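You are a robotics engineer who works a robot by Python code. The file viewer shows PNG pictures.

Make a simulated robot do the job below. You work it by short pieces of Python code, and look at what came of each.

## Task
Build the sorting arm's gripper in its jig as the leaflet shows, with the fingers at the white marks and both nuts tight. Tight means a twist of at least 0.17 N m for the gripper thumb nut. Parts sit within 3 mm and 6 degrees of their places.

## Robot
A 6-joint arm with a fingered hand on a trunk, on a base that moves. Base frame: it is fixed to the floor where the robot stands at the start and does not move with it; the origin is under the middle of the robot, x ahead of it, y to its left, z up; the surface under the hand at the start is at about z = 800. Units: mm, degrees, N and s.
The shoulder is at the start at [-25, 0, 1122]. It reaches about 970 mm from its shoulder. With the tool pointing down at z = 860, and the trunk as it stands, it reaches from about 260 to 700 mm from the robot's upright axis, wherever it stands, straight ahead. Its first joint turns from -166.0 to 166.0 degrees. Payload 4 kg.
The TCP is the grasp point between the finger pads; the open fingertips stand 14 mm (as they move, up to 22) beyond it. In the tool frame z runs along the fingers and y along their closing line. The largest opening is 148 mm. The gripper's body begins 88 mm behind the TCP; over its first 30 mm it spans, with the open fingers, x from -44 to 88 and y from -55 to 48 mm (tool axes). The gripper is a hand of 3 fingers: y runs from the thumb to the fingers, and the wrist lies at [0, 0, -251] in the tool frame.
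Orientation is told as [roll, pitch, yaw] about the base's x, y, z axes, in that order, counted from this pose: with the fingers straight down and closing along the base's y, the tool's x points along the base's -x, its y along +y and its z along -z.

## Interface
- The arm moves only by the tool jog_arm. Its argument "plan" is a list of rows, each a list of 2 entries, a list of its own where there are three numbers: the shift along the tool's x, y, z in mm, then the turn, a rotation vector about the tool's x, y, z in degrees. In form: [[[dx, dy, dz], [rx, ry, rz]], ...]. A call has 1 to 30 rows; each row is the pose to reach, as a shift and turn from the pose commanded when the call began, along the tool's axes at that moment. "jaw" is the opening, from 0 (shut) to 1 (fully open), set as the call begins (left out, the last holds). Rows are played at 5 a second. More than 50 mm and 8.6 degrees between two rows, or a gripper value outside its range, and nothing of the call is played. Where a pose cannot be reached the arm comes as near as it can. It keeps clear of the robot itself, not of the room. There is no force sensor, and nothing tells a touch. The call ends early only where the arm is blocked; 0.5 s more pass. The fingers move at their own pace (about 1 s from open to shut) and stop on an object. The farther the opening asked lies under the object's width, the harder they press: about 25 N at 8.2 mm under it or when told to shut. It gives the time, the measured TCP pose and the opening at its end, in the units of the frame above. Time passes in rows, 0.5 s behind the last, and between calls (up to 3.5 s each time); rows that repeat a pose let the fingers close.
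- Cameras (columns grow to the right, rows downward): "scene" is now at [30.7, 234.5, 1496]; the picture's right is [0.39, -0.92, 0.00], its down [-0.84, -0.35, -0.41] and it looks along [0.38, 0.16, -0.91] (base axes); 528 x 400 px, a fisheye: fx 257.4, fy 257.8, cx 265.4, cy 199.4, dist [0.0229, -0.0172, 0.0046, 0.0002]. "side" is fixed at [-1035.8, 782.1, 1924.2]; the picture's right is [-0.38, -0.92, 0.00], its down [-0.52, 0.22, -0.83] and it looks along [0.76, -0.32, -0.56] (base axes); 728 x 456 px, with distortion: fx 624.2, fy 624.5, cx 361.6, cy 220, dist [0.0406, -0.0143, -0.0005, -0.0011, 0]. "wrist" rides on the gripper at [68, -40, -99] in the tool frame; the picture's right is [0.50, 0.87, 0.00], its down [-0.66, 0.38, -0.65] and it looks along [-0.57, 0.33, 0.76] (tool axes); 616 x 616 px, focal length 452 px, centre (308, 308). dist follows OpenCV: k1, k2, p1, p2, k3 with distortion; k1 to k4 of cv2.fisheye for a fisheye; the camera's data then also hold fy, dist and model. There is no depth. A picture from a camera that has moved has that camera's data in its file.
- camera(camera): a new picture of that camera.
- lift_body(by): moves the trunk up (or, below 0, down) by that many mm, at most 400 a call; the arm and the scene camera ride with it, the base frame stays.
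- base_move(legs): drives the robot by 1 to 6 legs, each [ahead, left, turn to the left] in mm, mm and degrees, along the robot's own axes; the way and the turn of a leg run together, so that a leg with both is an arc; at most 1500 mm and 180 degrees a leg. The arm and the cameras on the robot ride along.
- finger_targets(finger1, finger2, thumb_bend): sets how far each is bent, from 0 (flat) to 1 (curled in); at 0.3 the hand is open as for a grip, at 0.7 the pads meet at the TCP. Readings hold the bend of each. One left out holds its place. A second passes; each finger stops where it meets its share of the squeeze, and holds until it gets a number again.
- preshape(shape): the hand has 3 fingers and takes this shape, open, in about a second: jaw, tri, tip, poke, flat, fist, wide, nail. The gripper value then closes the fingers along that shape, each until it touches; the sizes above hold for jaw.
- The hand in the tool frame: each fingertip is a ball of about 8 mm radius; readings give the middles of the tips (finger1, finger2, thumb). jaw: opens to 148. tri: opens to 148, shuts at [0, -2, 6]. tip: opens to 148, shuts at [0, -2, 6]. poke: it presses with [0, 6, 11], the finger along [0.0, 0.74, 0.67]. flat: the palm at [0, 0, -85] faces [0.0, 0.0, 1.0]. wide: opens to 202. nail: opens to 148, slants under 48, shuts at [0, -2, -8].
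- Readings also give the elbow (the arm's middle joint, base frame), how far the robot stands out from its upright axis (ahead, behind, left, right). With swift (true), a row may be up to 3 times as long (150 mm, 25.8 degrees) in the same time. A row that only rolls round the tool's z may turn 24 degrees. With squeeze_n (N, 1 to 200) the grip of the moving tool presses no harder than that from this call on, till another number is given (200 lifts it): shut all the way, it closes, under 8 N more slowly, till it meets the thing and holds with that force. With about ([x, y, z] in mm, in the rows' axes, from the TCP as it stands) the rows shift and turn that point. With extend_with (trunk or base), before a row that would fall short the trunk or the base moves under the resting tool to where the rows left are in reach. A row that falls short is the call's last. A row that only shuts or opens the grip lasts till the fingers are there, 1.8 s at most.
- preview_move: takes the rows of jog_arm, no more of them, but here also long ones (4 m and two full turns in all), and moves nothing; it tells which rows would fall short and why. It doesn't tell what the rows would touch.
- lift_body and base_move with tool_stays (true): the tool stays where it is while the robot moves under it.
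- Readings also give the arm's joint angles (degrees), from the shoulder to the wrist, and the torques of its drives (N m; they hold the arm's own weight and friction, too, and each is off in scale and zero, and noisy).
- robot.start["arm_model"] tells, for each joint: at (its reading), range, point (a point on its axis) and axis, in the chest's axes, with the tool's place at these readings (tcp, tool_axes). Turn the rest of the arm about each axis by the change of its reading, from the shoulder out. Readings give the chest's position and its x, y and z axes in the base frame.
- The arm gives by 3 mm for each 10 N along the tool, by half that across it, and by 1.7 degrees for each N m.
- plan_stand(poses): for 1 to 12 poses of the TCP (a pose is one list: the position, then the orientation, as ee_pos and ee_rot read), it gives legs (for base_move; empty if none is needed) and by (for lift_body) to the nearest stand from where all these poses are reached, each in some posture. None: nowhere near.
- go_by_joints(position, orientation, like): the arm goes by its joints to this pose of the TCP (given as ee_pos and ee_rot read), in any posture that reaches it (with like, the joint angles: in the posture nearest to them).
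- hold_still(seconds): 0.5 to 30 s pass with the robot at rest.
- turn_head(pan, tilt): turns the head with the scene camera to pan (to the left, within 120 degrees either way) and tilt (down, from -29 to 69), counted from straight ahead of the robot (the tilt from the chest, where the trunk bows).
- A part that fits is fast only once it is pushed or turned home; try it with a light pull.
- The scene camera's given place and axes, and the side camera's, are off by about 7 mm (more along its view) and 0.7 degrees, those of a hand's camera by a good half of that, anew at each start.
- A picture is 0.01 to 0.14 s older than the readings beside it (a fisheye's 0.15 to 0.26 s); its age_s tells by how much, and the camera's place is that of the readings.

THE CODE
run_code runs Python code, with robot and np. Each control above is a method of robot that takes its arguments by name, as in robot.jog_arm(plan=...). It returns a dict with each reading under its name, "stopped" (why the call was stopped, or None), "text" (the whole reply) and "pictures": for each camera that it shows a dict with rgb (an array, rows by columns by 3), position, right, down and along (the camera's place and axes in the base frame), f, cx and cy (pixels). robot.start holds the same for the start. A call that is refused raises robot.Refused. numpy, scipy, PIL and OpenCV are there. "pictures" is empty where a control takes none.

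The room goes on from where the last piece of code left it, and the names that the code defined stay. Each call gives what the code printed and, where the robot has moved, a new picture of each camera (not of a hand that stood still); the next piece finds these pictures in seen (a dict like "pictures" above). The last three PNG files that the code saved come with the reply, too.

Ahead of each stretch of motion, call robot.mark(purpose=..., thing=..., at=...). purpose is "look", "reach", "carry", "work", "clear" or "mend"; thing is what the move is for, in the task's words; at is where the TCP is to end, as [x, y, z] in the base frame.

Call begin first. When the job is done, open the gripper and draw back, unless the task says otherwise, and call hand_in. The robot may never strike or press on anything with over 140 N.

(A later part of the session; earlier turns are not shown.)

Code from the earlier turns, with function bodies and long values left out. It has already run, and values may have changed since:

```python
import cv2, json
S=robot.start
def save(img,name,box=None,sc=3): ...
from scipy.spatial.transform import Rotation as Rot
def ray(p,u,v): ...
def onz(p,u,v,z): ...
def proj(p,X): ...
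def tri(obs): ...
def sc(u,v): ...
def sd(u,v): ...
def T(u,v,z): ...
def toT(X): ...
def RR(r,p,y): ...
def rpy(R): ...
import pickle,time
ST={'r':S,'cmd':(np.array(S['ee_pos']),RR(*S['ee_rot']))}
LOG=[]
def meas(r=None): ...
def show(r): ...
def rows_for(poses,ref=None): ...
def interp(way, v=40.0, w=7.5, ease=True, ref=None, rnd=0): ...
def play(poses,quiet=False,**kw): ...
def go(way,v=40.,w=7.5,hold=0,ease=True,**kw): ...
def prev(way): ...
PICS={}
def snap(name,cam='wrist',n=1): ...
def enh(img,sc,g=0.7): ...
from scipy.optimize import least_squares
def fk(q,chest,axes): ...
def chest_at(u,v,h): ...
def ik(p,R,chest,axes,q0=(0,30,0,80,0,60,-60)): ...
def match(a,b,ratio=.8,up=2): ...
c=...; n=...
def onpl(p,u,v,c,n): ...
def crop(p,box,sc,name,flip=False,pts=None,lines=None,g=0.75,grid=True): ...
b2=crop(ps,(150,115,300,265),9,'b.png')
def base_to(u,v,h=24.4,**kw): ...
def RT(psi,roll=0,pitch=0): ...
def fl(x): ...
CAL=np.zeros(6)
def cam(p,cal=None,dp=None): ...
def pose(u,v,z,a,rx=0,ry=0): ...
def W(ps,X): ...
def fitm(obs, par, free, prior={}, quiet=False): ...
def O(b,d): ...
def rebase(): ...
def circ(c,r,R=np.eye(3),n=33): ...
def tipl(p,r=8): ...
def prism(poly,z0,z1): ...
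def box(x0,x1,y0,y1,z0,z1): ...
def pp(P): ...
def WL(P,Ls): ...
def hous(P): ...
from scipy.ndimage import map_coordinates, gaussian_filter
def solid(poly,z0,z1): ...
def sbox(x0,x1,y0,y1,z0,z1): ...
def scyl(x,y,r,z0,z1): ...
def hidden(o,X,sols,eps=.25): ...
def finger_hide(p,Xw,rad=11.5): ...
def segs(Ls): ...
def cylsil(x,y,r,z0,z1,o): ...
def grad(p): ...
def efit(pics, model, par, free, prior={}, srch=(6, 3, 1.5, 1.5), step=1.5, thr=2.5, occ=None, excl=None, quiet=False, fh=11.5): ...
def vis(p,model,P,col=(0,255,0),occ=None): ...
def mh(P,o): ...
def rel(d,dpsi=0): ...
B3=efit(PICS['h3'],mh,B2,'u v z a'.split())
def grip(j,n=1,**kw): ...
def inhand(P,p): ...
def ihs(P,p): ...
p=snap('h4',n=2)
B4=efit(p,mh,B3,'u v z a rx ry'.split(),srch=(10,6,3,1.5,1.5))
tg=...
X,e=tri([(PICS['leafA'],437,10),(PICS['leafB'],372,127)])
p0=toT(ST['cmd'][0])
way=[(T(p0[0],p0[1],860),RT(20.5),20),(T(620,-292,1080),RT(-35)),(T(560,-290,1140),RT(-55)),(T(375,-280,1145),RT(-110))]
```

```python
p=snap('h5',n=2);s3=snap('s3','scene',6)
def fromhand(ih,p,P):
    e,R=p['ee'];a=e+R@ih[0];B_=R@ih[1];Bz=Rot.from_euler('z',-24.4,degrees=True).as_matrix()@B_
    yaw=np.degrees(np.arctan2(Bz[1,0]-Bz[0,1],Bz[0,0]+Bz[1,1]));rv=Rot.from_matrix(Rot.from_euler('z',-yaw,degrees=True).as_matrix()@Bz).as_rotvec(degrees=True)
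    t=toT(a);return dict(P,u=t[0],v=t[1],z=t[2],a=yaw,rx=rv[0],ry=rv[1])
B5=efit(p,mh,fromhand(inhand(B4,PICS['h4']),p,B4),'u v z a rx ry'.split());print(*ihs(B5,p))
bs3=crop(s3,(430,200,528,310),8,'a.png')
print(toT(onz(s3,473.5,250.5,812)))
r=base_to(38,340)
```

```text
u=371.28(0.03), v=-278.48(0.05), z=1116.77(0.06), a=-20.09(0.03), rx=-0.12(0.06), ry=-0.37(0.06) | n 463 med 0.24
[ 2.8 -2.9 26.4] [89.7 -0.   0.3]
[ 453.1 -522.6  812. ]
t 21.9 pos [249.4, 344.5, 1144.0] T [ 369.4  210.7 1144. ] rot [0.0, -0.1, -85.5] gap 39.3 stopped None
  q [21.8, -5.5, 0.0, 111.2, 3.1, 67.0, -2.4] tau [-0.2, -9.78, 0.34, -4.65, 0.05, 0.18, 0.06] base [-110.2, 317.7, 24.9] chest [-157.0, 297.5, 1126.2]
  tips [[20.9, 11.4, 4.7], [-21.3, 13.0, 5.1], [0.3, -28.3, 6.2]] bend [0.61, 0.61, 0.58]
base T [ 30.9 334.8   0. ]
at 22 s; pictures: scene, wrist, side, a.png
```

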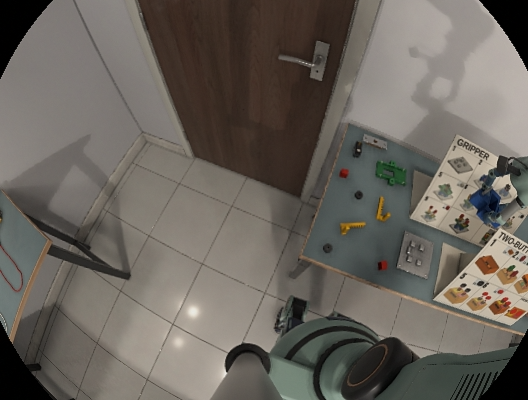

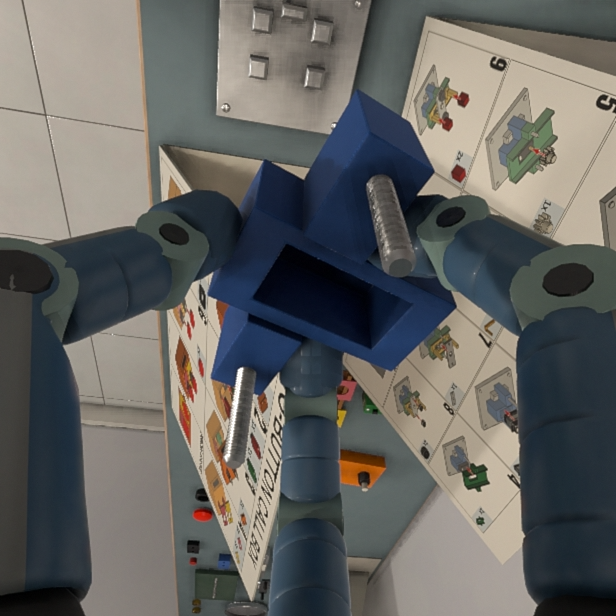

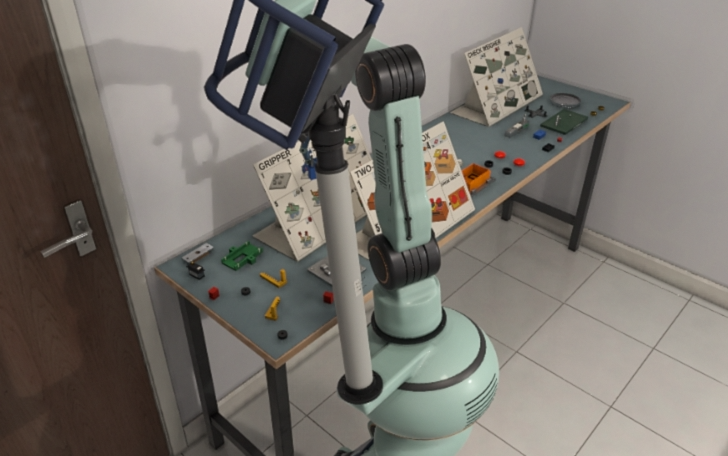

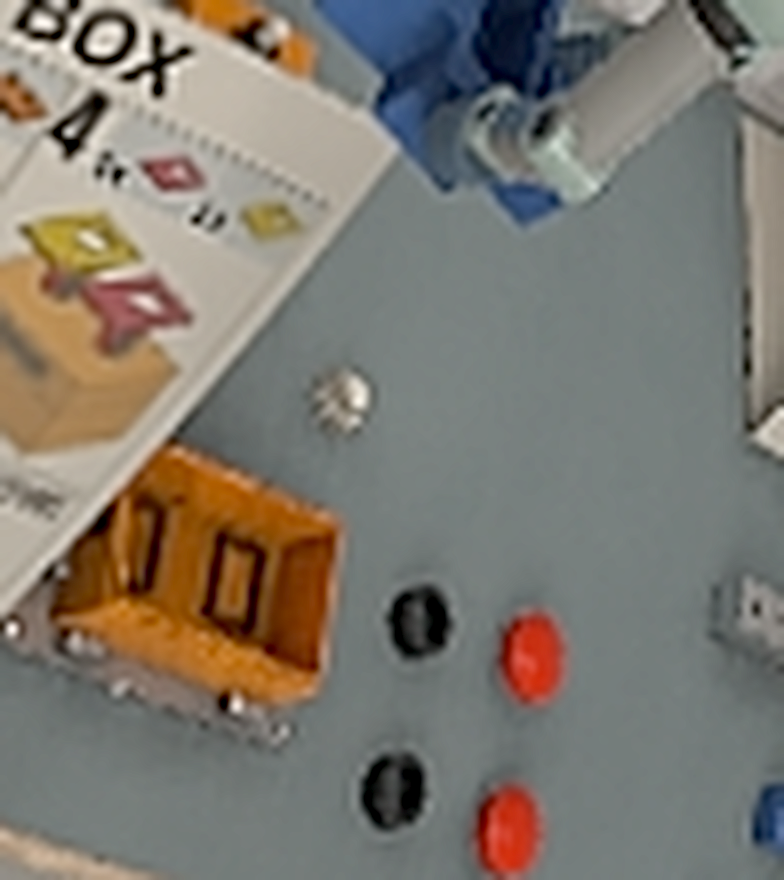

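```python
p=snap('j1',n=4)
r=robot.camera(camera='wrist');print([k for k in r], r.get('ee_pos'))
for k,p in PICS.items():
    if not p.get('model'):
        e,R=p['ee'];print(k,np.round(R.T@(p['position']-e),2).tolist(),np.round(R.T@p['along'],4).tolist(),np.round(R.T@p['right'],4).tolist())
bj1=crop(PICS['j1'],(205,0,385,145),7,'a.png',g=.9)
bB=crop(PICS['leafB'],(380,0,565,130),7,'b.png',g=1.2)
```

```text
['stopped', 'text', 'taken', 'pictures'] None
w0 [67.0, -39.6, -98.7] [-0.5656, 0.3275, 0.7569] [0.5012, 0.8653, -0.0001]
leafA [68.67, -41.17, -96.9] [-0.5661, 0.3269, 0.7568] [0.4998, 0.8662, -0.0001]
leafB [67.72, -36.9, -97.93] [-0.5666, 0.3253, 0.757] [0.4974, 0.8675, -0.0006]
h1 [69.21, -39.63, -98.25] [-0.5633, 0.3278, 0.7584] [0.4979, 0.8672, -0.005]
h2 [68.38, -39.34, -97.0] [-0.567, 0.3247, 0.7571] [0.4984, 0.8669, 0.0016]
h3 [66.92, -39.55, -97.18] [-0.567, 0.3287, 0.7553] [0.5013, 0.8653, -0.0003]
h4 [66.83, -39.48, -97.3] [-0.566, 0.3285, 0.7562] [0.5013, 0.8652, -0.0007]
h5 [69.84, -39.64, -99.69] [-0.566, 0.3265, 0.757] [0.4985, 0.8669, -0.0012]
j1 [69.59, -40.05, -98.02] [-0.5663, 0.3286, 0.7559] [0.4995, 0.8663, -0.0024]
at 22 s; pictures: a.png, b.png
```

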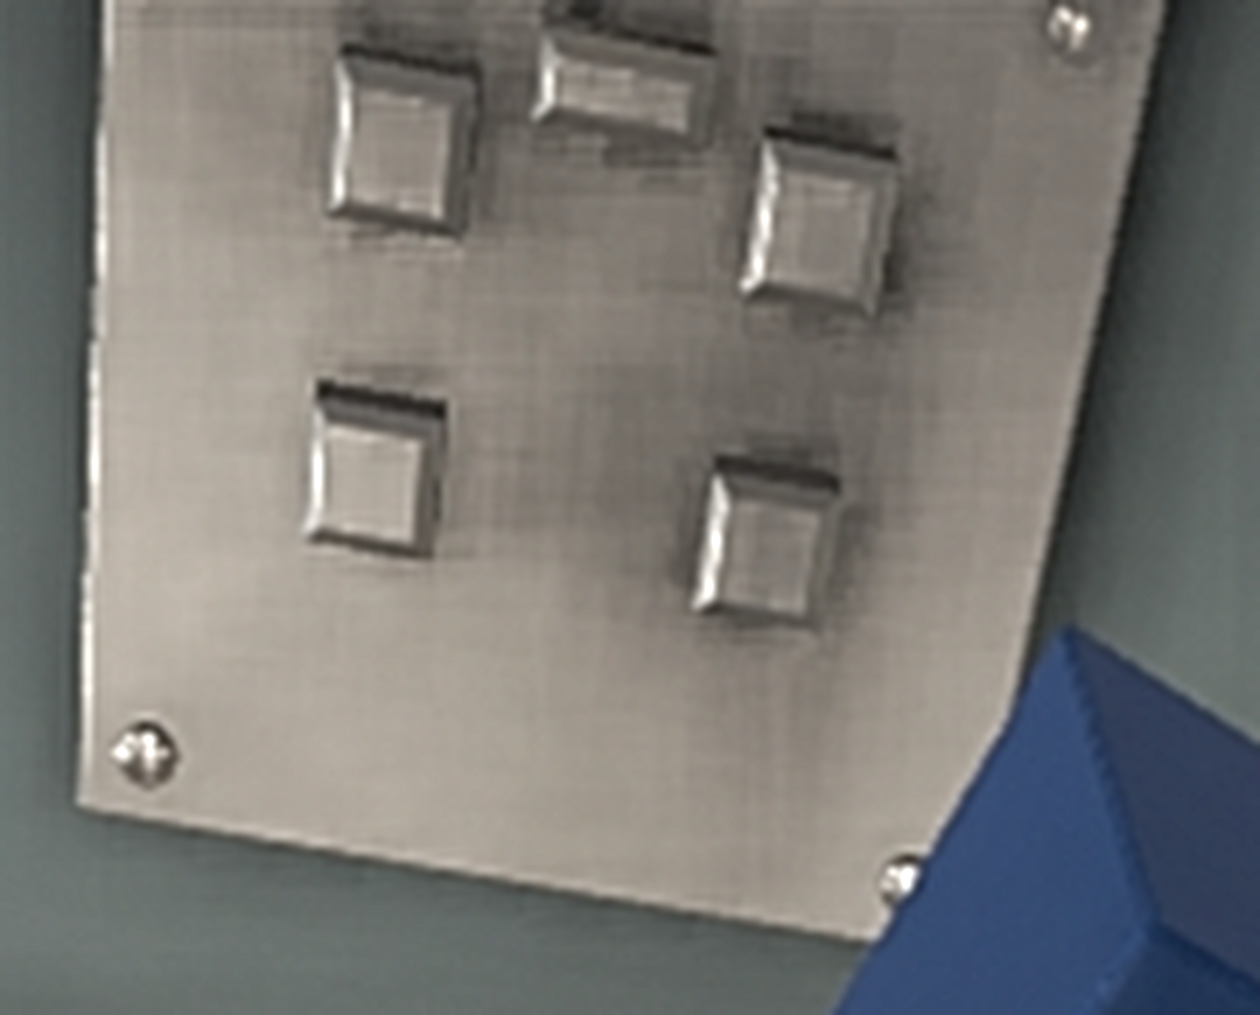

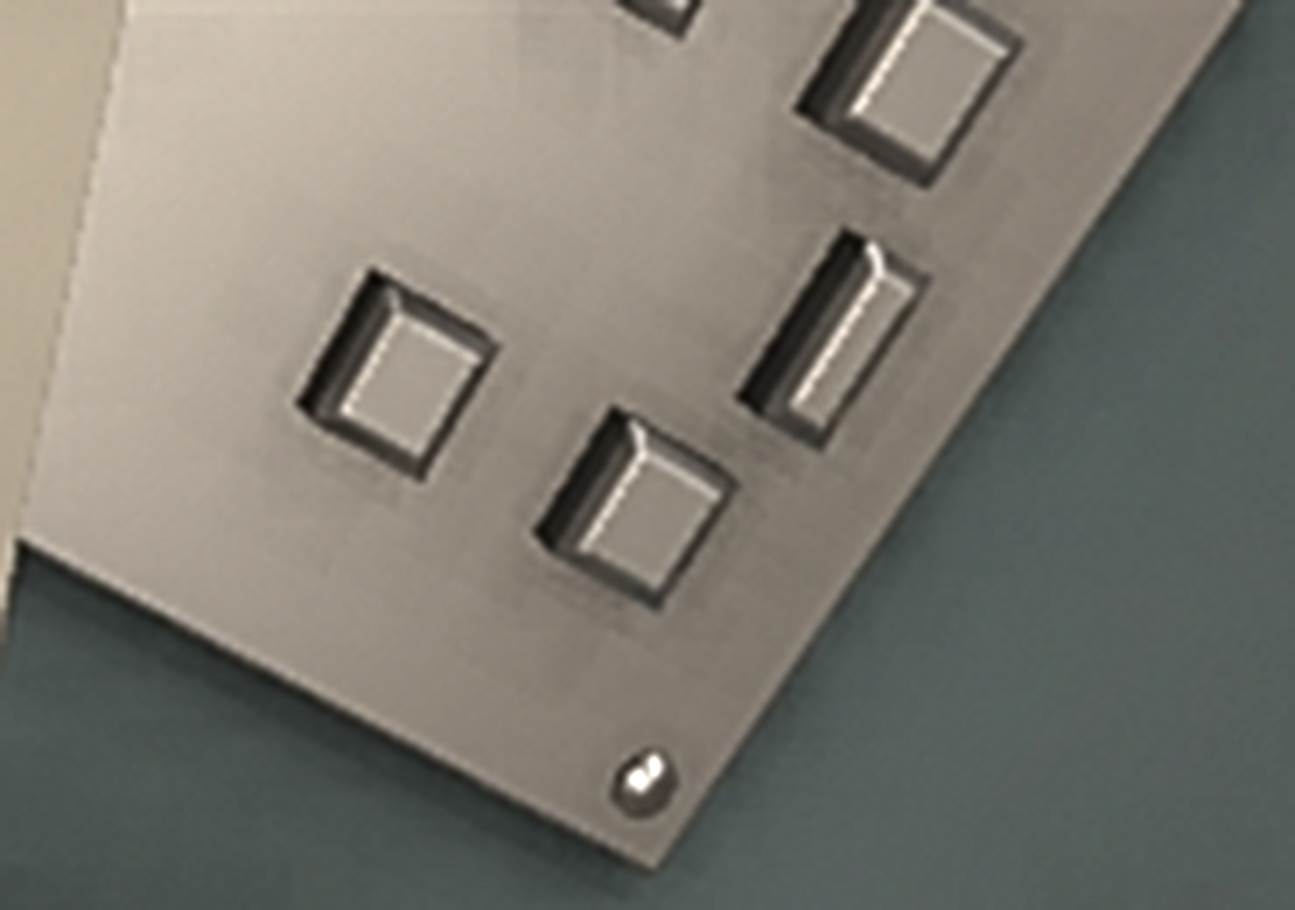

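```python
MP=np.array([68.4,-39.5,-98.6]);_al=np.array([-0.5661,0.3269,0.7568]);_r=np.array([.5,.8660,0]);MR=Rot.from_matrix(np.stack([_r,np.cross(_al,_r),_al],1)).as_matrix()
def fuse(p,r=None):
    if p.get('model') or 'raw' in p: return
    p['raw']=p['ee'];e,R=p['ee'];C=Rot.from_matrix(np.stack([p['right'],p['down'],p['along']],1)).as_matrix()
    Rc=C@MR.T;Rs=[R,Rc]
    if r is not None: 
        pf,Rf,_=fk(r['joint angles'],r['chest position'],r['chest axes']);Rs.append(Rf)
    Rm=Rot.from_matrix(np.array(Rs)).mean().as_matrix();es=[e,p['position']-Rm@MP]
    if r is not None: es.append(pf+np.array([0,0,.5]))
    p['ee']=(np.mean(es,0),Rm)
for k,r in zip(['w0','leafA','leafB','h1','h2','h3','h4','h5','j1'],[S]+LOG): fuse(PICS[k],r)
def cam(p,cal=None,dp=None):
    if 'ee' not in p or p.get('model'): return p
    cal=CAL if cal is None else cal
    e,R=p['ee']
    if dp is not None: e=e+dp[:3];R=Rot.from_rotvec(dp[3:],degrees=True).as_matrix()@R
    C=R@Rot.from_rotvec(cal[3:6],degrees=True).as_matrix()@MR
    return dict(rgb=p['rgb'],f=p['f'],cx=p['cx']-.5,cy=p['cy']-.5,position=e+R@(MP+cal[:3]),right=C[:,0],down=C[:,1],along=C[:,2])
def snap(name,cam='wrist',n=2):
    ims=[]
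    for i in range(n):
        r=robot.camera(camera=cam); p=r['pictures'][cam]; ims.append(p['rgb'].astype(np.float32))
    p=dict(p); p['rgb']=np.clip(np.mean(ims,0)+.5,0,255).astype(np.uint8)
    rr=ST['r'];p['ee']=meas(rr); p['tips']=rr['fingertips'];p['cmd']=ST['cmd'];fuse(p,rr);PICS[name]=p
    return p
def frus(x0,x1,y0,y1,h,c):
    xa,xb=sorted((x0,x1));ya,yb=sorted((y0,y1))
    Ls=box(xa,xb,ya,yb,0,h-c)+box(xa+c,xb-c,ya+c,yb-c,h,h)[:1]
    N,D=sbox(xa,xb,ya,yb,0,h);k=1/np.sqrt(2)
    N=np.r_[N,[[k,0,k],[-k,0,k],[0,k,k],[0,-k,k]]];D=np.r_[D,k*(xb+h-c),k*(-xa+h-c),k*(yb+h-c),k*(-ya+h-c)]
    return Ls,(N,D)
def mj(P,o):
    Ls=box(P['X0'],P['X1'],-P['Y'],P['Y'],0,0)[:1];sol=[]
    for sx in(1,-1):
        for sy in(1,-1):
            l,s=frus(sx*P['bx'],sx*(P['bx']+P['bs']),sy*P['by'],sy*(P['by']+P['bt']),P['bh'],P['ch']);Ls+=l;sol.append(s)
    l,s=frus(-P['k0'],-P['k1'],-P['kw'],P['kw'],P['bh'],P['ch']);Ls+=l;sol.append(s)
    return Ls,sol
def rc(b,p): return lambda u,v:(p,)+b(u,v)[1:]
oj=O(bj1,{'X1,-Y,0':(78,804),'-bx-bs/2,-by-bs/2,bh':(397,145),'-bx-bs/2,by+bs/2,bh':(815,226),'bx+bs/2,-by-bs/2,bh':(370,477),'bx+bs/2,by+bs/2,bh':(763,553),'-(k0+k1)/2,0,bh':(623,100)})
oj+=O(bB,{'X0,Y,0':(655,868),'-bx-bs/2,-by-bs/2,bh':(928,72),'-bx-bs/2,by+bs/2,bh':(652,522),'bx+bs/2,by+bs/2,bh':(410,387),'-(k0+k1)/2,0,bh':(853,348)})
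JP=dict(u=369,v=208,z=808,a=-90.7,X0=-50,X1=67,Y=61,bx=9.5,by=16.5,bs=16,bt=16,bh=8,ch=2.5,k0=22.5,k1=32.5,kw=10)
JP=fitm(oj,JP,'u v z a X0 X1 Y bx by k1'.split())
occH=lambda P:[(pp(P),mh(P,np.array([0,0,200.]))[1])]
B5=efit(PICS['j1'],mh,fromhand((np.array([1.5,-3,28.]),inhand(B4,PICS['h4'])[1]),PICS['j1'],B4),'u v z a rx ry'.split());print(*ihs(B5,PICS['j1']))
J1=efit(PICS['j1'],mj,JP,'u v a X1 Y bx by bs k0 k1 kw'.split(),srch=(2,1.5,1.),occ=occH(B5))
J2=efit(PICS['leafB'],mj,JP,'u v a X0 Y bx by bs k0 k1 kw bh ch'.split(),srch=(2,1.5,1.),excl=[[(0,0),(398,0),(380,85),(380,300),(0,300)]])
bj1=crop(cam(PICS['j1']),(205,0,385,145),6,'a.png',g=.9,lines=vis(PICS['j1'],mj,J1))
bB=crop(cam(PICS['leafB']),(380,0,565,130),6,'b.png',g=1.2,lines=vis(PICS['leafB'],mj,J2))
```

```text
u=355.01(0.35), v=204.07(0.32), z=817.90(1.12), a=-89.29(0.66), X0=-46.83(1.20), X1=63.31(1.14), Y=57.47(0.87), bx=9.27(0.31), by=15.97(0.48), k1=29.13(1.51) rms 0.90 worst [(7, 2.9), (10, 1.8), (5, 1.6)]
u=368.24(0.03), v=213.11(0.05), z=1116.64(0.06), a=-19.48(0.03), rx=-0.32(0.07), ry=-0.38(0.06) | n 474 med 0.27
[ 1.4 -2.5 27.5] [90.5 -0.2  0.3]
u=356.12(0.04), v=203.54(0.05), a=-89.44(0.07), X1=63.21(0.09), Y=58.42(0.06), bx=9.04(0.08), by=16.05(0.05), bs=16.28(0.10), k0=22.06(0.12), k1=28.84(0.14), kw=9.81(0.12) | n 625 med 0.22
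u=354.41(0.04), v=202.90(0.11), a=-89.39(0.07), X0=-48.00(0.13), Y=58.43(0.07), bx=9.27(0.10), by=16.05(0.04), bs=15.79(0.18), k0=22.15(0.13), k1=30.06(0.18), kw=9.80(0.09), bh=10.05(0.27), ch=1.82(0.07) | n 535 med 0.15
at 22 s; pictures: a.png, b.png
```

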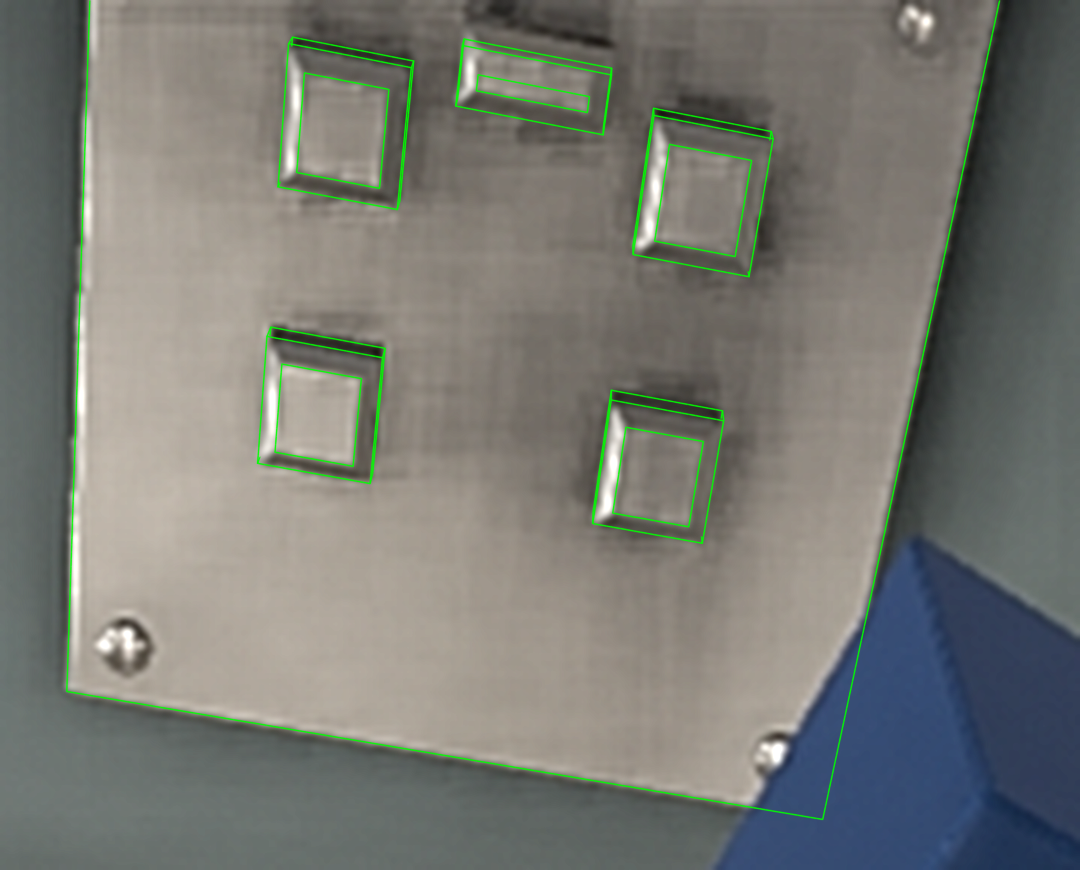

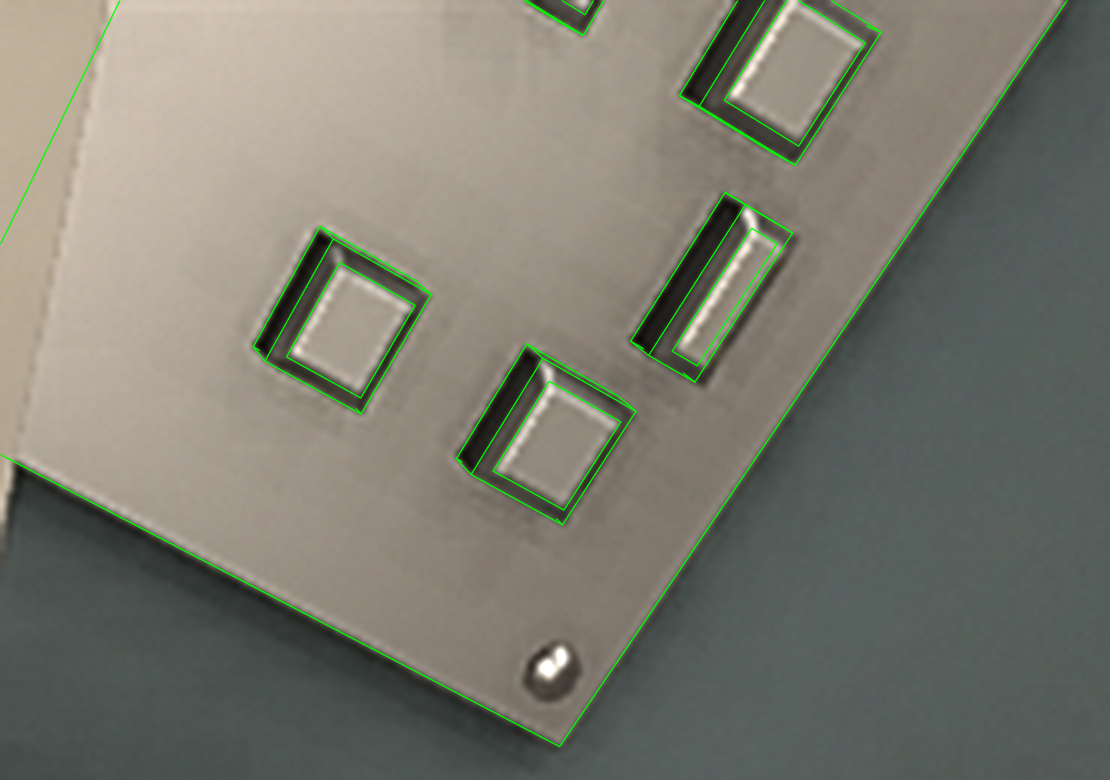

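```python
way=[(T(360,205,1010),RT(-160)),(T(357,201,915),RT(-179.4))]
prev(way)
go(way,v=40,w=8.3)
p=snap('j2',n=3)
IH=inhand(B5,PICS['j1'])
B6=efit(p,mh,fromhand(IH,p,B4),'u v z a rx ry'.split());print(*ihs(B6,p))
JP.update(bx=9.3,by=16.4,bs=16.3,bt=16.3,bh=10,ch=2.3,k0=22.5,k1=32.5,kw=10,X0=-48.5,X1=64.5,Y=59.6,z=810,u=356,v=203,a=-89.4)
bj2=crop(cam(p),(120,0,520,400),3.5,'a.png',g=.9,lines=vis(p,mj,JP,occ=occH(B6)))
```

```text
every row is in reach
fingertips at the last pose, as now bent (base frame): [[267.0, 329.0, 911.0], [229.0, 311.0, 911.0], [230.0, 358.0, 910.0]]
t 24.3 pos [240.6, 330.2, 917.1] T [355.5 201.3 917.1] rot [0.2, -0.1, -154.9] gap 39.3 stopped None
  q [22.2, 15.2, 0.0, 129.6, 5.9, 28.0, 62.6] tau [1.08, -13.09, 0.35, -2.72, 0.09, 0.2, 0.03] base [-110.2, 317.7, 24.9] chest [-157.1, 297.5, 1126.2]
  tips [[20.8, 13.4, 5.0], [-21.3, 13.0, 5.1], [0.3, -28.3, 6.2]] bend [0.61, 0.61, 0.58]
u=357.95(0.04), v=203.41(0.04), z=889.01(0.06), a=-89.26(0.04), rx=-0.49(0.07), ry=-0.69(0.06) | n 484 med 0.30
[ 1.4 -2.4 27.2] [90.1 -0.5  0.5]
at 24 s; pictures: scene, wrist, side, a.png
```

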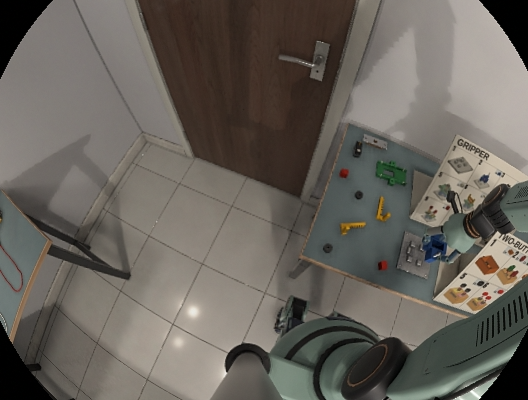

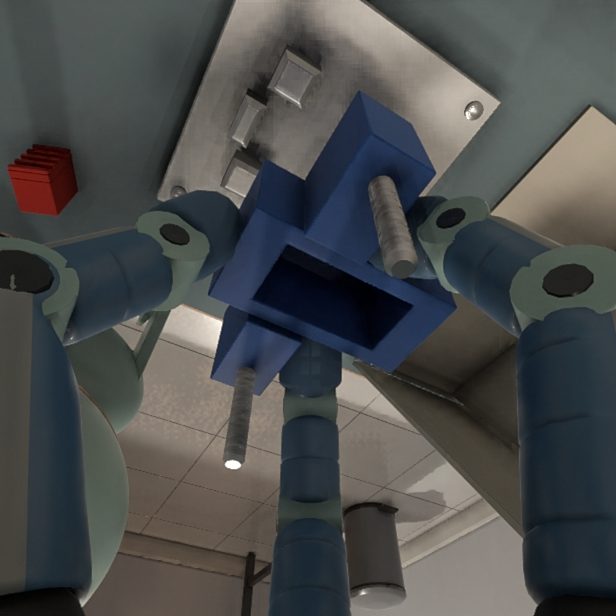

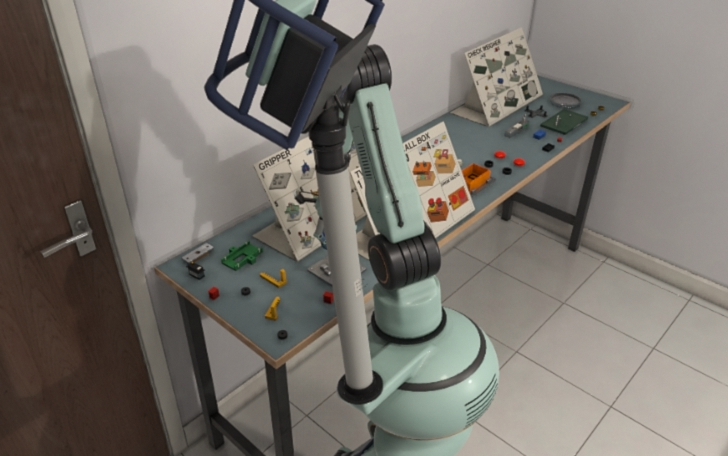

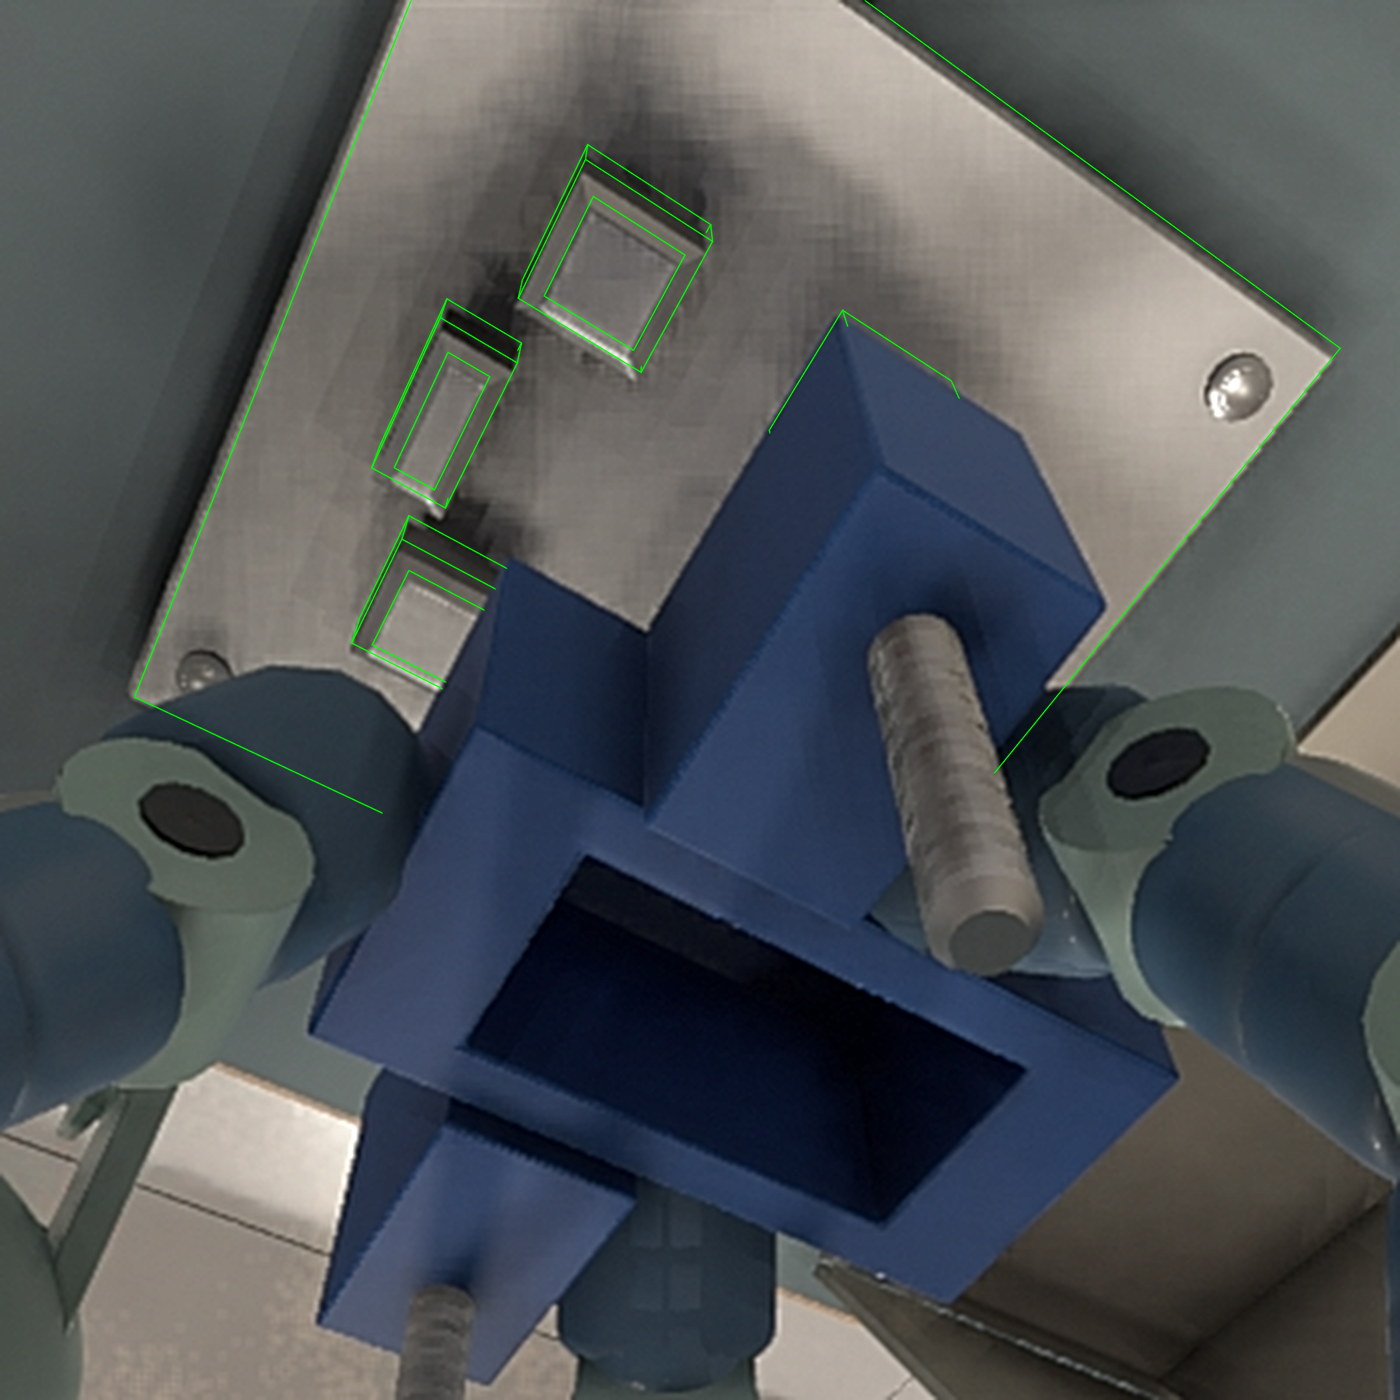

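```python
import inspect
def collect(p,model,P,sr=1.5,step=2.,thr=2.5,occ=None,excl=None,fh=11.5):
    q=cam(p);ps=pp(P);o=(q['position']-ps[0])@ps[1];Ls,sols=model(P,o);sg=segs(Ls);I=[];Tt=[]
    for i,s in enumerate(sg):
        L=np.linalg.norm(s[1]-s[0]);m=max(1,int(L/step))
        for j in range(m): I.append(i);Tt.append((j+.5)/m)
    I=np.array(I);Tt=np.array(Tt)[:,None];X=sg[I,0]*(1-Tt)+sg[I,1]*Tt;Dr=sg[I,1]-sg[I,0];Dr/=np.linalg.norm(Dr,axis=1)[:,None]
    Xw=W(ps,X);ok=~hidden(o,X,sols)
    if fh: ok&=~finger_hide(p,Xw,fh)
    for (ops,osol) in (occ or []): ok&=~hidden((q['position']-ops[0])@ops[1],(Xw-ops[0])@ops[1],osol,eps=-.7)
    uv=proj(q,Xw);tv=proj(q,W(ps,X+.1*Dr))-uv;tv/=np.linalg.norm(tv,axis=1)[:,None]+1e-9;nv=np.stack([-tv[:,1],tv[:,0]],1)
    H_,W_=p['rgb'].shape[:2];ok&=(uv[:,0]>3)&(uv[:,0]<W_-4)&(uv[:,1]>3)&(uv[:,1]<H_-4)
    for poly in (excl or []): ok&=np.array([cv2.pointPolygonTest(np.array(poly,np.float32),(float(a),float(b_)),False)<0 for a,b_ in uv])
    I,Tt,uv,nv,tv=I[ok],Tt[ok],uv[ok],nv[ok],tv[ok]
    ss=np.arange(-sr-.75,sr+.76,.25);G=grad(p);prof=0
    for da in (-1,0,1):
        pt=uv[:,None]+ss[None,:,None]*nv[:,None]+da*tv[:,None]
        prof=prof+np.stack([map_coordinates(G[k],[pt[...,1],pt[...,0]],order=1,mode='nearest') for k in range(3)],-1)/3
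    g=np.linalg.norm(prof[:,4:]-prof[:,:-4],axis=2);s2=ss[2:-2]
    pk=(g[:,1:-1]>=g[:,:-2])&(g[:,1:-1]>=g[:,2:]);sc_=np.where(pk,np.minimum(g[:,1:-1],25)*np.exp(-.5*(s2[1:-1]/sr)**2),0)
    j=sc_.argmax(1)+1;ar=np.arange(len(j));gm=g[ar,j];good=(sc_.max(1)>0)&(gm>thr)
    den=g[ar,j-1]-2*gm+g[ar,j+1];off=s2[j]+.25*np.clip(.5*(g[ar,j-1]-g[ar,j+1])/np.where(np.abs(den)<1e-6,-1,den),-1,1)
    return (o,I[good],Tt[good],(uv+off[:,None]*nv)[good],nv[good],np.minimum(gm[good]/8,1))
def eres(q,model,P,d):
    o,I,Tt,tg,nv,wt=d;sg=segs(model(P,o)[0]);X=sg[I,0]*(1-Tt)+sg[I,1]*Tt
    return ((proj(q,W(pp(P),X))-tg)*nv).sum(1)*wt
def PP(b,d,p): return [(p,)+b(*uv)[1:]+(k,) for k,uv in d.items()]
p=PICS['j2']
oj2=PP(bj2,{'X1,Y,0':(1333,357),'X0,-Y,0':(132,698),'-bx-bs/2,by+bs/2,bh':(612,284),'-(k0+k1)/2,0,bh':(441,430),'-bx-ch,by+ch,bh':(627,355),'-bx,by+bt,bh-ch':(710,254)},p)
J3=fitm(oj2,JP,'u v z a'.split())
exB=[[(0,0),(398,0),(380,85),(380,300),(0,300)]];exj2=[[(0,185),(250,185),(250,400),(0,400)],[(400,190),(616,190),(616,400),(400,400)]]
J3=efit(p,mj,J3,'u v z a bh ch k1'.split(),srch=(2,1.5,1),occ=occH(B6),excl=exj2)
J1=efit(PICS['j1'],mj,dict(J3,u=356,v=203),'u v z a'.split(),srch=(3,2,1.5,1.),occ=occH(B5))
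J2=efit(PICS['leafB'],mj,dict(J3,u=356,v=204,z=812),'u v z a'.split(),srch=(3,2,1.5,1.),excl=exB)
Hs={k:efit(PICS[k],mh,dict(B3),'u v z a'.split(),srch=(8,5,3,1.5)) for k in('h1','h2','h3')}
bj2=crop(cam(p),(120,0,520,260),3.5,'a.png',g=.9,lines=vis(p,mj,J3,occ=occH(B6)))
```

```text
u=354.91(0.16), v=202.78(0.14), z=809.35(0.49), a=-89.62(0.13) rms 0.56 worst [(4, 1.3), (5, 1.1), (3, 0.6)]
u=354.61(0.03), v=202.82(0.04), z=810.34(0.14), a=-89.36(0.05), bh=9.04(0.27), ch=2.59(0.05), k1=32.07(0.08) | n 312 med 0.20
u=356.10(0.04), v=202.02(0.07), z=809.68(0.29), a=-89.38(0.07) | n 656 med 0.23
u=354.67(0.05), v=206.51(0.18), z=809.29(0.41), a=-89.44(0.07) | n 522 med 0.25
u=637.89(0.03), v=-294.36(0.04), z=803.72(0.14), a=110.65(0.04) | n 652 med 0.17
u=637.46(0.03), v=-295.49(0.04), z=802.27(0.09), a=110.62(0.03) | n 638 med 0.22
u=637.89(0.02), v=-295.19(0.03), z=801.91(0.06), a=110.69(0.03) | n 618 med 0.31
at 24 s; pictures: a.png
```

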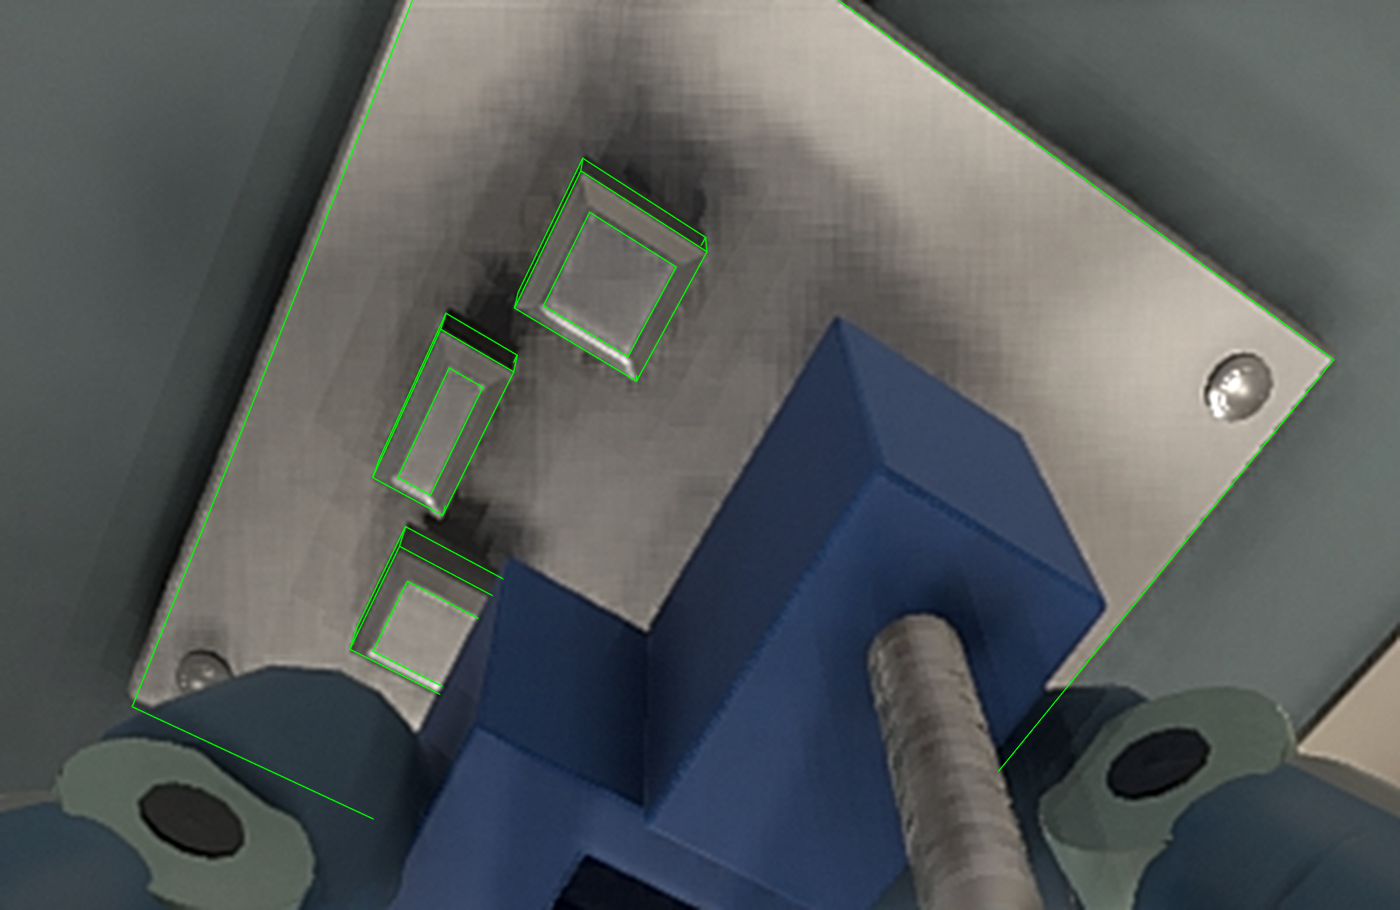

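```python
from scipy.sparse import lil_matrix
def BA(items,objs,free,ptsets=[],calprior=True,sig=(.6,.07),fixcal=False,extra=None):
    # items:(picname,objname,model,data); objs:{name:par}; free:{name:[keys]}; ptsets: list of (X0,[(picname,u,v)...])
    names=sorted({i[0] for i in items}|{o[0] for X,ob in ptsets for o in ob});keys=[(n_,k) for n_ in free for k in free[n_]]
    def unpack(x):
        cal=x[:6];dp={n_:x[6+6*i:12+6*i] for i,n_ in enumerate(names)};j=6+6*len(names);Os={n_:dict(objs[n_]) for n_ in objs}
        for (n_,k),v in zip(keys,x[j:]): Os[n_][k]=v
        return cal,dp,Os
    def f(x):
        cal,dp,Os=unpack(x);cs={n_:cam(PICS[n_],cal,dp[n_]) for n_ in names};r=[]
        for pn,on,model,d in items:
            e=eres(cs[pn],model,Os[on],d)/.35;r.append(np.sign(e)*np.sqrt(np.log1p(e*e))*.45)
        for (na,nb),Mm in ptsets_pairs:
            qa,qb=cs[na],cs[nb]
            def rr(q,uv): return np.c_[(uv[:,0]-q['cx'])/q['f'],(uv[:,1]-q['cy'])/q['f'],np.ones(len(uv))]@np.stack([q['right'],q['down'],q['along']])
            da,db=rr(qa,Mm[:,:2]),rr(qb,Mm[:,2:]);t=qb['position']-qa['position'];nn=np.cross(t,da);nn/=np.linalg.norm(nn,axis=1)[:,None]
            e=(nn*db).sum(1)/np.linalg.norm(db,axis=1)*452/.35;r.append(np.sign(e)*np.sqrt(np.log1p(e*e))*.6)
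        for n_ in names: r.append(np.r_[dp[n_][:3]/sig[0],dp[n_][3:]/sig[1]])
        r.append((cal-CAL)*1e3 if fixcal else np.r_[cal[:3]/2.5,cal[3:]/.3])
        if extra: r.append(extra(cal,dp,Os))
        return np.concatenate(r)
    x0=np.r_[CAL,np.zeros(6*len(names)),[objs[n_].get(k,0.) for n_,k in keys]]
    s=least_squares(f,x0,x_scale='jac',max_nfev=25);cal,dp,Os=unpack(s.x);sg=np.sqrt(np.diag(np.linalg.pinv(s.jac.T@s.jac)))
    print('cal',np.round(cal,2).tolist(),np.round(sg[:6],2).tolist(),'cost',round(s.cost,1),len(s.fun))
    for n_ in names: print(' ',n_,np.round(dp[n_],2).tolist())
    j=6+6*len(names);print(', '.join('%s.%s=%.2f(%.2f)'%(n_,k,v,g) for (n_,k),v,g in zip(keys,s.x[j:],sg[j:])))
    return cal,dp,Os
def goodm(a,b_,tol=2.5):
    M=match(PICS[a],PICS[b_],.7);qa,qb=cam(PICS[a]),cam(PICS[b_]);out=[]
    for m in M:
        if np.hypot(m[0]-m[2],m[1]-m[3])<8: continue
        X,e=tri([(qa,m[0],m[1]),(qb,m[2],m[3])])
        if e[0]<tol and abs((X-c)@n)<25 and 780<X[2]<1100: out.append(m)
    out=np.array(out);return out[np.random.RandomState(0).permutation(len(out))[:200]]
ptsets_pairs=[((a,b_),goodm(a,b_)) for a,b_ in [('w0','leafA'),('leafB','j1'),('leafA','j1'),('w0','leafB')]]
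print([len(m) for _,m in ptsets_pairs])
def mj(P,o):
    Ls=box(P['X0'],P['X1'],-P.get('Y0',P['Y']),P['Y'],0,0)[:1];sol=[]
    for sx in(1,-1):
        for sy in(1,-1):
            l,s=frus(sx*P['bx'],sx*(P['bx']+P['bs']),sy*P['by'],sy*(P['by']+P['bt']),P['bh'],P['ch']);Ls+=l;sol.append(s)
    l,s=frus(-P['k0'],-P['k1'],-P['kw'],P['kw'],P['bh'],P['ch']);Ls+=l;sol.append(s)
    return Ls,sol
items=[('leafB','J',mj,collect(PICS['leafB'],mj,J2,excl=exB)),('j1','J',mj,collect(PICS['j1'],mj,J1,occ=occH(B5))),('j2','J',mj,collect(PICS['j2'],mj,J3,occ=occH(B6),excl=exj2))]
items+=[(k,'H',mh,collect(PICS[k],mh,Hs[k],step=3)) for k in Hs]
t0=time.time()
cal,dps,Os=BA(items,{'J':dict(J3,Y0=J3['Y']),'H':Hs['h2']},{'J':'u v z a X0 X1 Y Y0 bx by bs bt bh ch k0 k1 kw'.split(),'H':'u v z a x0 x1 w hb aw L ha s p0 p1 pw sr'.split()},ptsets=[(0,[(k,0,0) for k in('w0','leafA')])])
print(time.time()-t0)
```

```text
[116, 77, 117, 43]
cal [-0.75, 0.44, -0.01, 0.32, 0.18, 0.19] [0.65, 0.57, 2.5, 0.06, 0.08, 0.14] cost 139.6 2483
  h1 [0.03, -0.19, -0.09, -0.01, 0.01, 0.01]
  h2 [0.06, 0.47, 0.26, 0.01, 0.01, 0.01]
  h3 [-0.09, -0.28, -0.16, -0.0, 0.01, -0.02]
  j1 [-0.01, 0.23, 0.51, 0.01, 0.0, -0.01]
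  j2 [-0.1, -0.14, 0.1, 0.0, 0.0, 0.01]
  leafA [0.05, -0.12, 0.29, -0.0, -0.0, -0.01]
  leafB [-0.08, -0.03, -0.76, -0.02, -0.02, 0.01]
  w0 [0.15, 0.05, -0.14, -0.01, -0.01, -0.0]
J.u=354.38(0.47), J.v=203.60(0.44), J.z=808.80(2.80), J.a=-89.58(0.15), J.X0=-48.50(0.22), J.X1=64.89(0.27), J.Y=59.39(0.21), J.Y0=59.94(0.24), J.bx=9.38(0.07), J.by=16.44(0.07), J.bs=16.21(0.11), J.bt=16.01(0.10), J.bh=10.70(0.32), J.ch=2.40(0.05), J.k0=22.54(0.12), J.k1=31.98(0.14), J.kw=9.91(0.09), H.u=639.20(0.70), H.v=-294.48(0.76), H.z=798.93(2.89), H.a=110.48(0.15), H.x0=-21.99(0.17), H.x1=41.98(0.32), H.w=15.87(0.12), H.hb=29.80(0.32), H.aw=8.87(0.07), H.L=45.01(0.34), H.ha=32.99(0.36), H.s=35.99(0.28), H.p0=-10.44(0.10), H.p1=30.65(0.24), H.pw=10.42(0.08), H.sr=2.97(0.04)
22.019344806671143
at 24 s; pictures: none, as the robot has not moved
```

```python
CAL=cal.copy()
HP=dict(Os['H'],x0=-22,x1=42,w=16,hb=30,aw=9,L=45,ha=33,s=36,p0=-10.5,p1=30.5,pw=10.5,sr=3,hs=63.2)
JP=dict(Os['J'])
P6='u v z a rx ry'.split();P4=P6[:4]
print('h4',*ihs(efit(PICS['h4'],mh,dict(HP,u=639,v=-293.5,z=799),P6,srch=(8,5,3,1.5)),PICS['h4']))
p=PICS['j2']
Hh=efit(p,mh,fromhand((np.array([.7,-2.2,30.]),IH[1]),p,HP),P6,srch=(8,5,3,1.5));print(*ihs(Hh,p))
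Jn=efit(p,mj,JP,P4,srch=(3,2,1.5,1),occ=occH(Hh),excl=exj2)
def align(part,tgt,dz=0,tilt=True):
    # commanded pose that takes the held part to the target pose + dz
    a,A_=pp(part) if isinstance(part,dict) else part;b_,B_=pp(tgt) if isinstance(tgt,dict) else tgt
    D=B_@A_.T
    if not tilt: D=Rot.from_rotvec([0,0,Rot.from_matrix(D).as_rotvec()[2]]).as_matrix()
    e=ST['pic']['ee'][0];e2=b_+[0,0,dz]+D@(e-a);pc,Rc=ST['cmd']
    print('move T',np.round(toT(e2-e),2).tolist(),'turn',np.round(toT(Rot.from_matrix(D).as_rotvec(degrees=True)),2).tolist())
    return (pc+e2-e,D@Rc)
ST['pic']=p
go([align(Hh,Jn,16)],v=25)
p=ST['pic']=snap('j3',n=3)
IH=inhand(Hh,PICS['j2'])
Hh=efit(p,mh,fromhand(IH,p,HP),P6);print(*ihs(Hh,p))
Jn=efit(p,mj,Jn,P4,srch=(5,3,2,1.5,1),occ=occH(Hh),excl=exj2)
align(Hh,Jn,0)
crop(cam(p),(120,0,520,330),3.5,'a.png',g=.8,lines=vis(p,mj,Jn,occ=occH(Hh))+vis(p,mh,Hh,(255,255,0)));
```

```text
u=639.45(0.03), v=-293.06(0.04), z=798.88(0.05), a=110.33(0.03), rx=0.02(0.06), ry=-0.03(0.05) | n 534 med 0.22
h4 [-0.4 -2.6 31.5] [89.9  0.   0. ]
u=356.27(0.05), v=202.96(0.04), z=886.00(0.06), a=-89.51(0.04), rx=-0.20(0.07), ry=-0.53(0.06) | n 513 med 0.35
[-0.3 -1.9 30.2] [89.8 -0.2  0.3]
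u=354.54(0.03), v=203.69(0.03), z=808.68(0.11), a=-89.59(0.04) | n 337 med 0.21
move T [-1.83, 0.45, -61.33] turn [0.53, -0.19, -0.08]
t 25.8 pos [240.1, 332.4, 852.1] T [356.  203.5 852.1] rot [-0.6, 0.3, -154.9] gap 39.3 stopped None
  q [22.0, 24.7, 0.0, 130.1, 11.3, 18.3, 57.3] tau [0.73, -14.93, 0.26, -1.76, 0.09, 0.23, 0.04] base [-110.2, 317.7, 24.9] chest [-157.1, 297.4, 1126.1]
  tips [[20.8, 13.4, 5.0], [-21.3, 13.0, 5.1], [0.3, -28.3, 6.2]] bend [0.61, 0.61, 0.58]
u=356.48(0.06), v=205.07(0.04), z=822.07(0.07), a=-89.50(0.04), rx=-0.04(0.07), ry=0.23(0.06) | n 506 med 0.45
[-0.3 -1.9 30. ] [89.9 -0.3  0.4]
u=354.97(0.03), v=203.61(0.03), z=808.40(0.19), a=-89.56(0.04) | n 188 med 0.12
move T [-1.53, -1.33, -13.66] turn [-0.23, -0.04, -0.06]
at 26 s; pictures: scene, wrist, side, a.png
```

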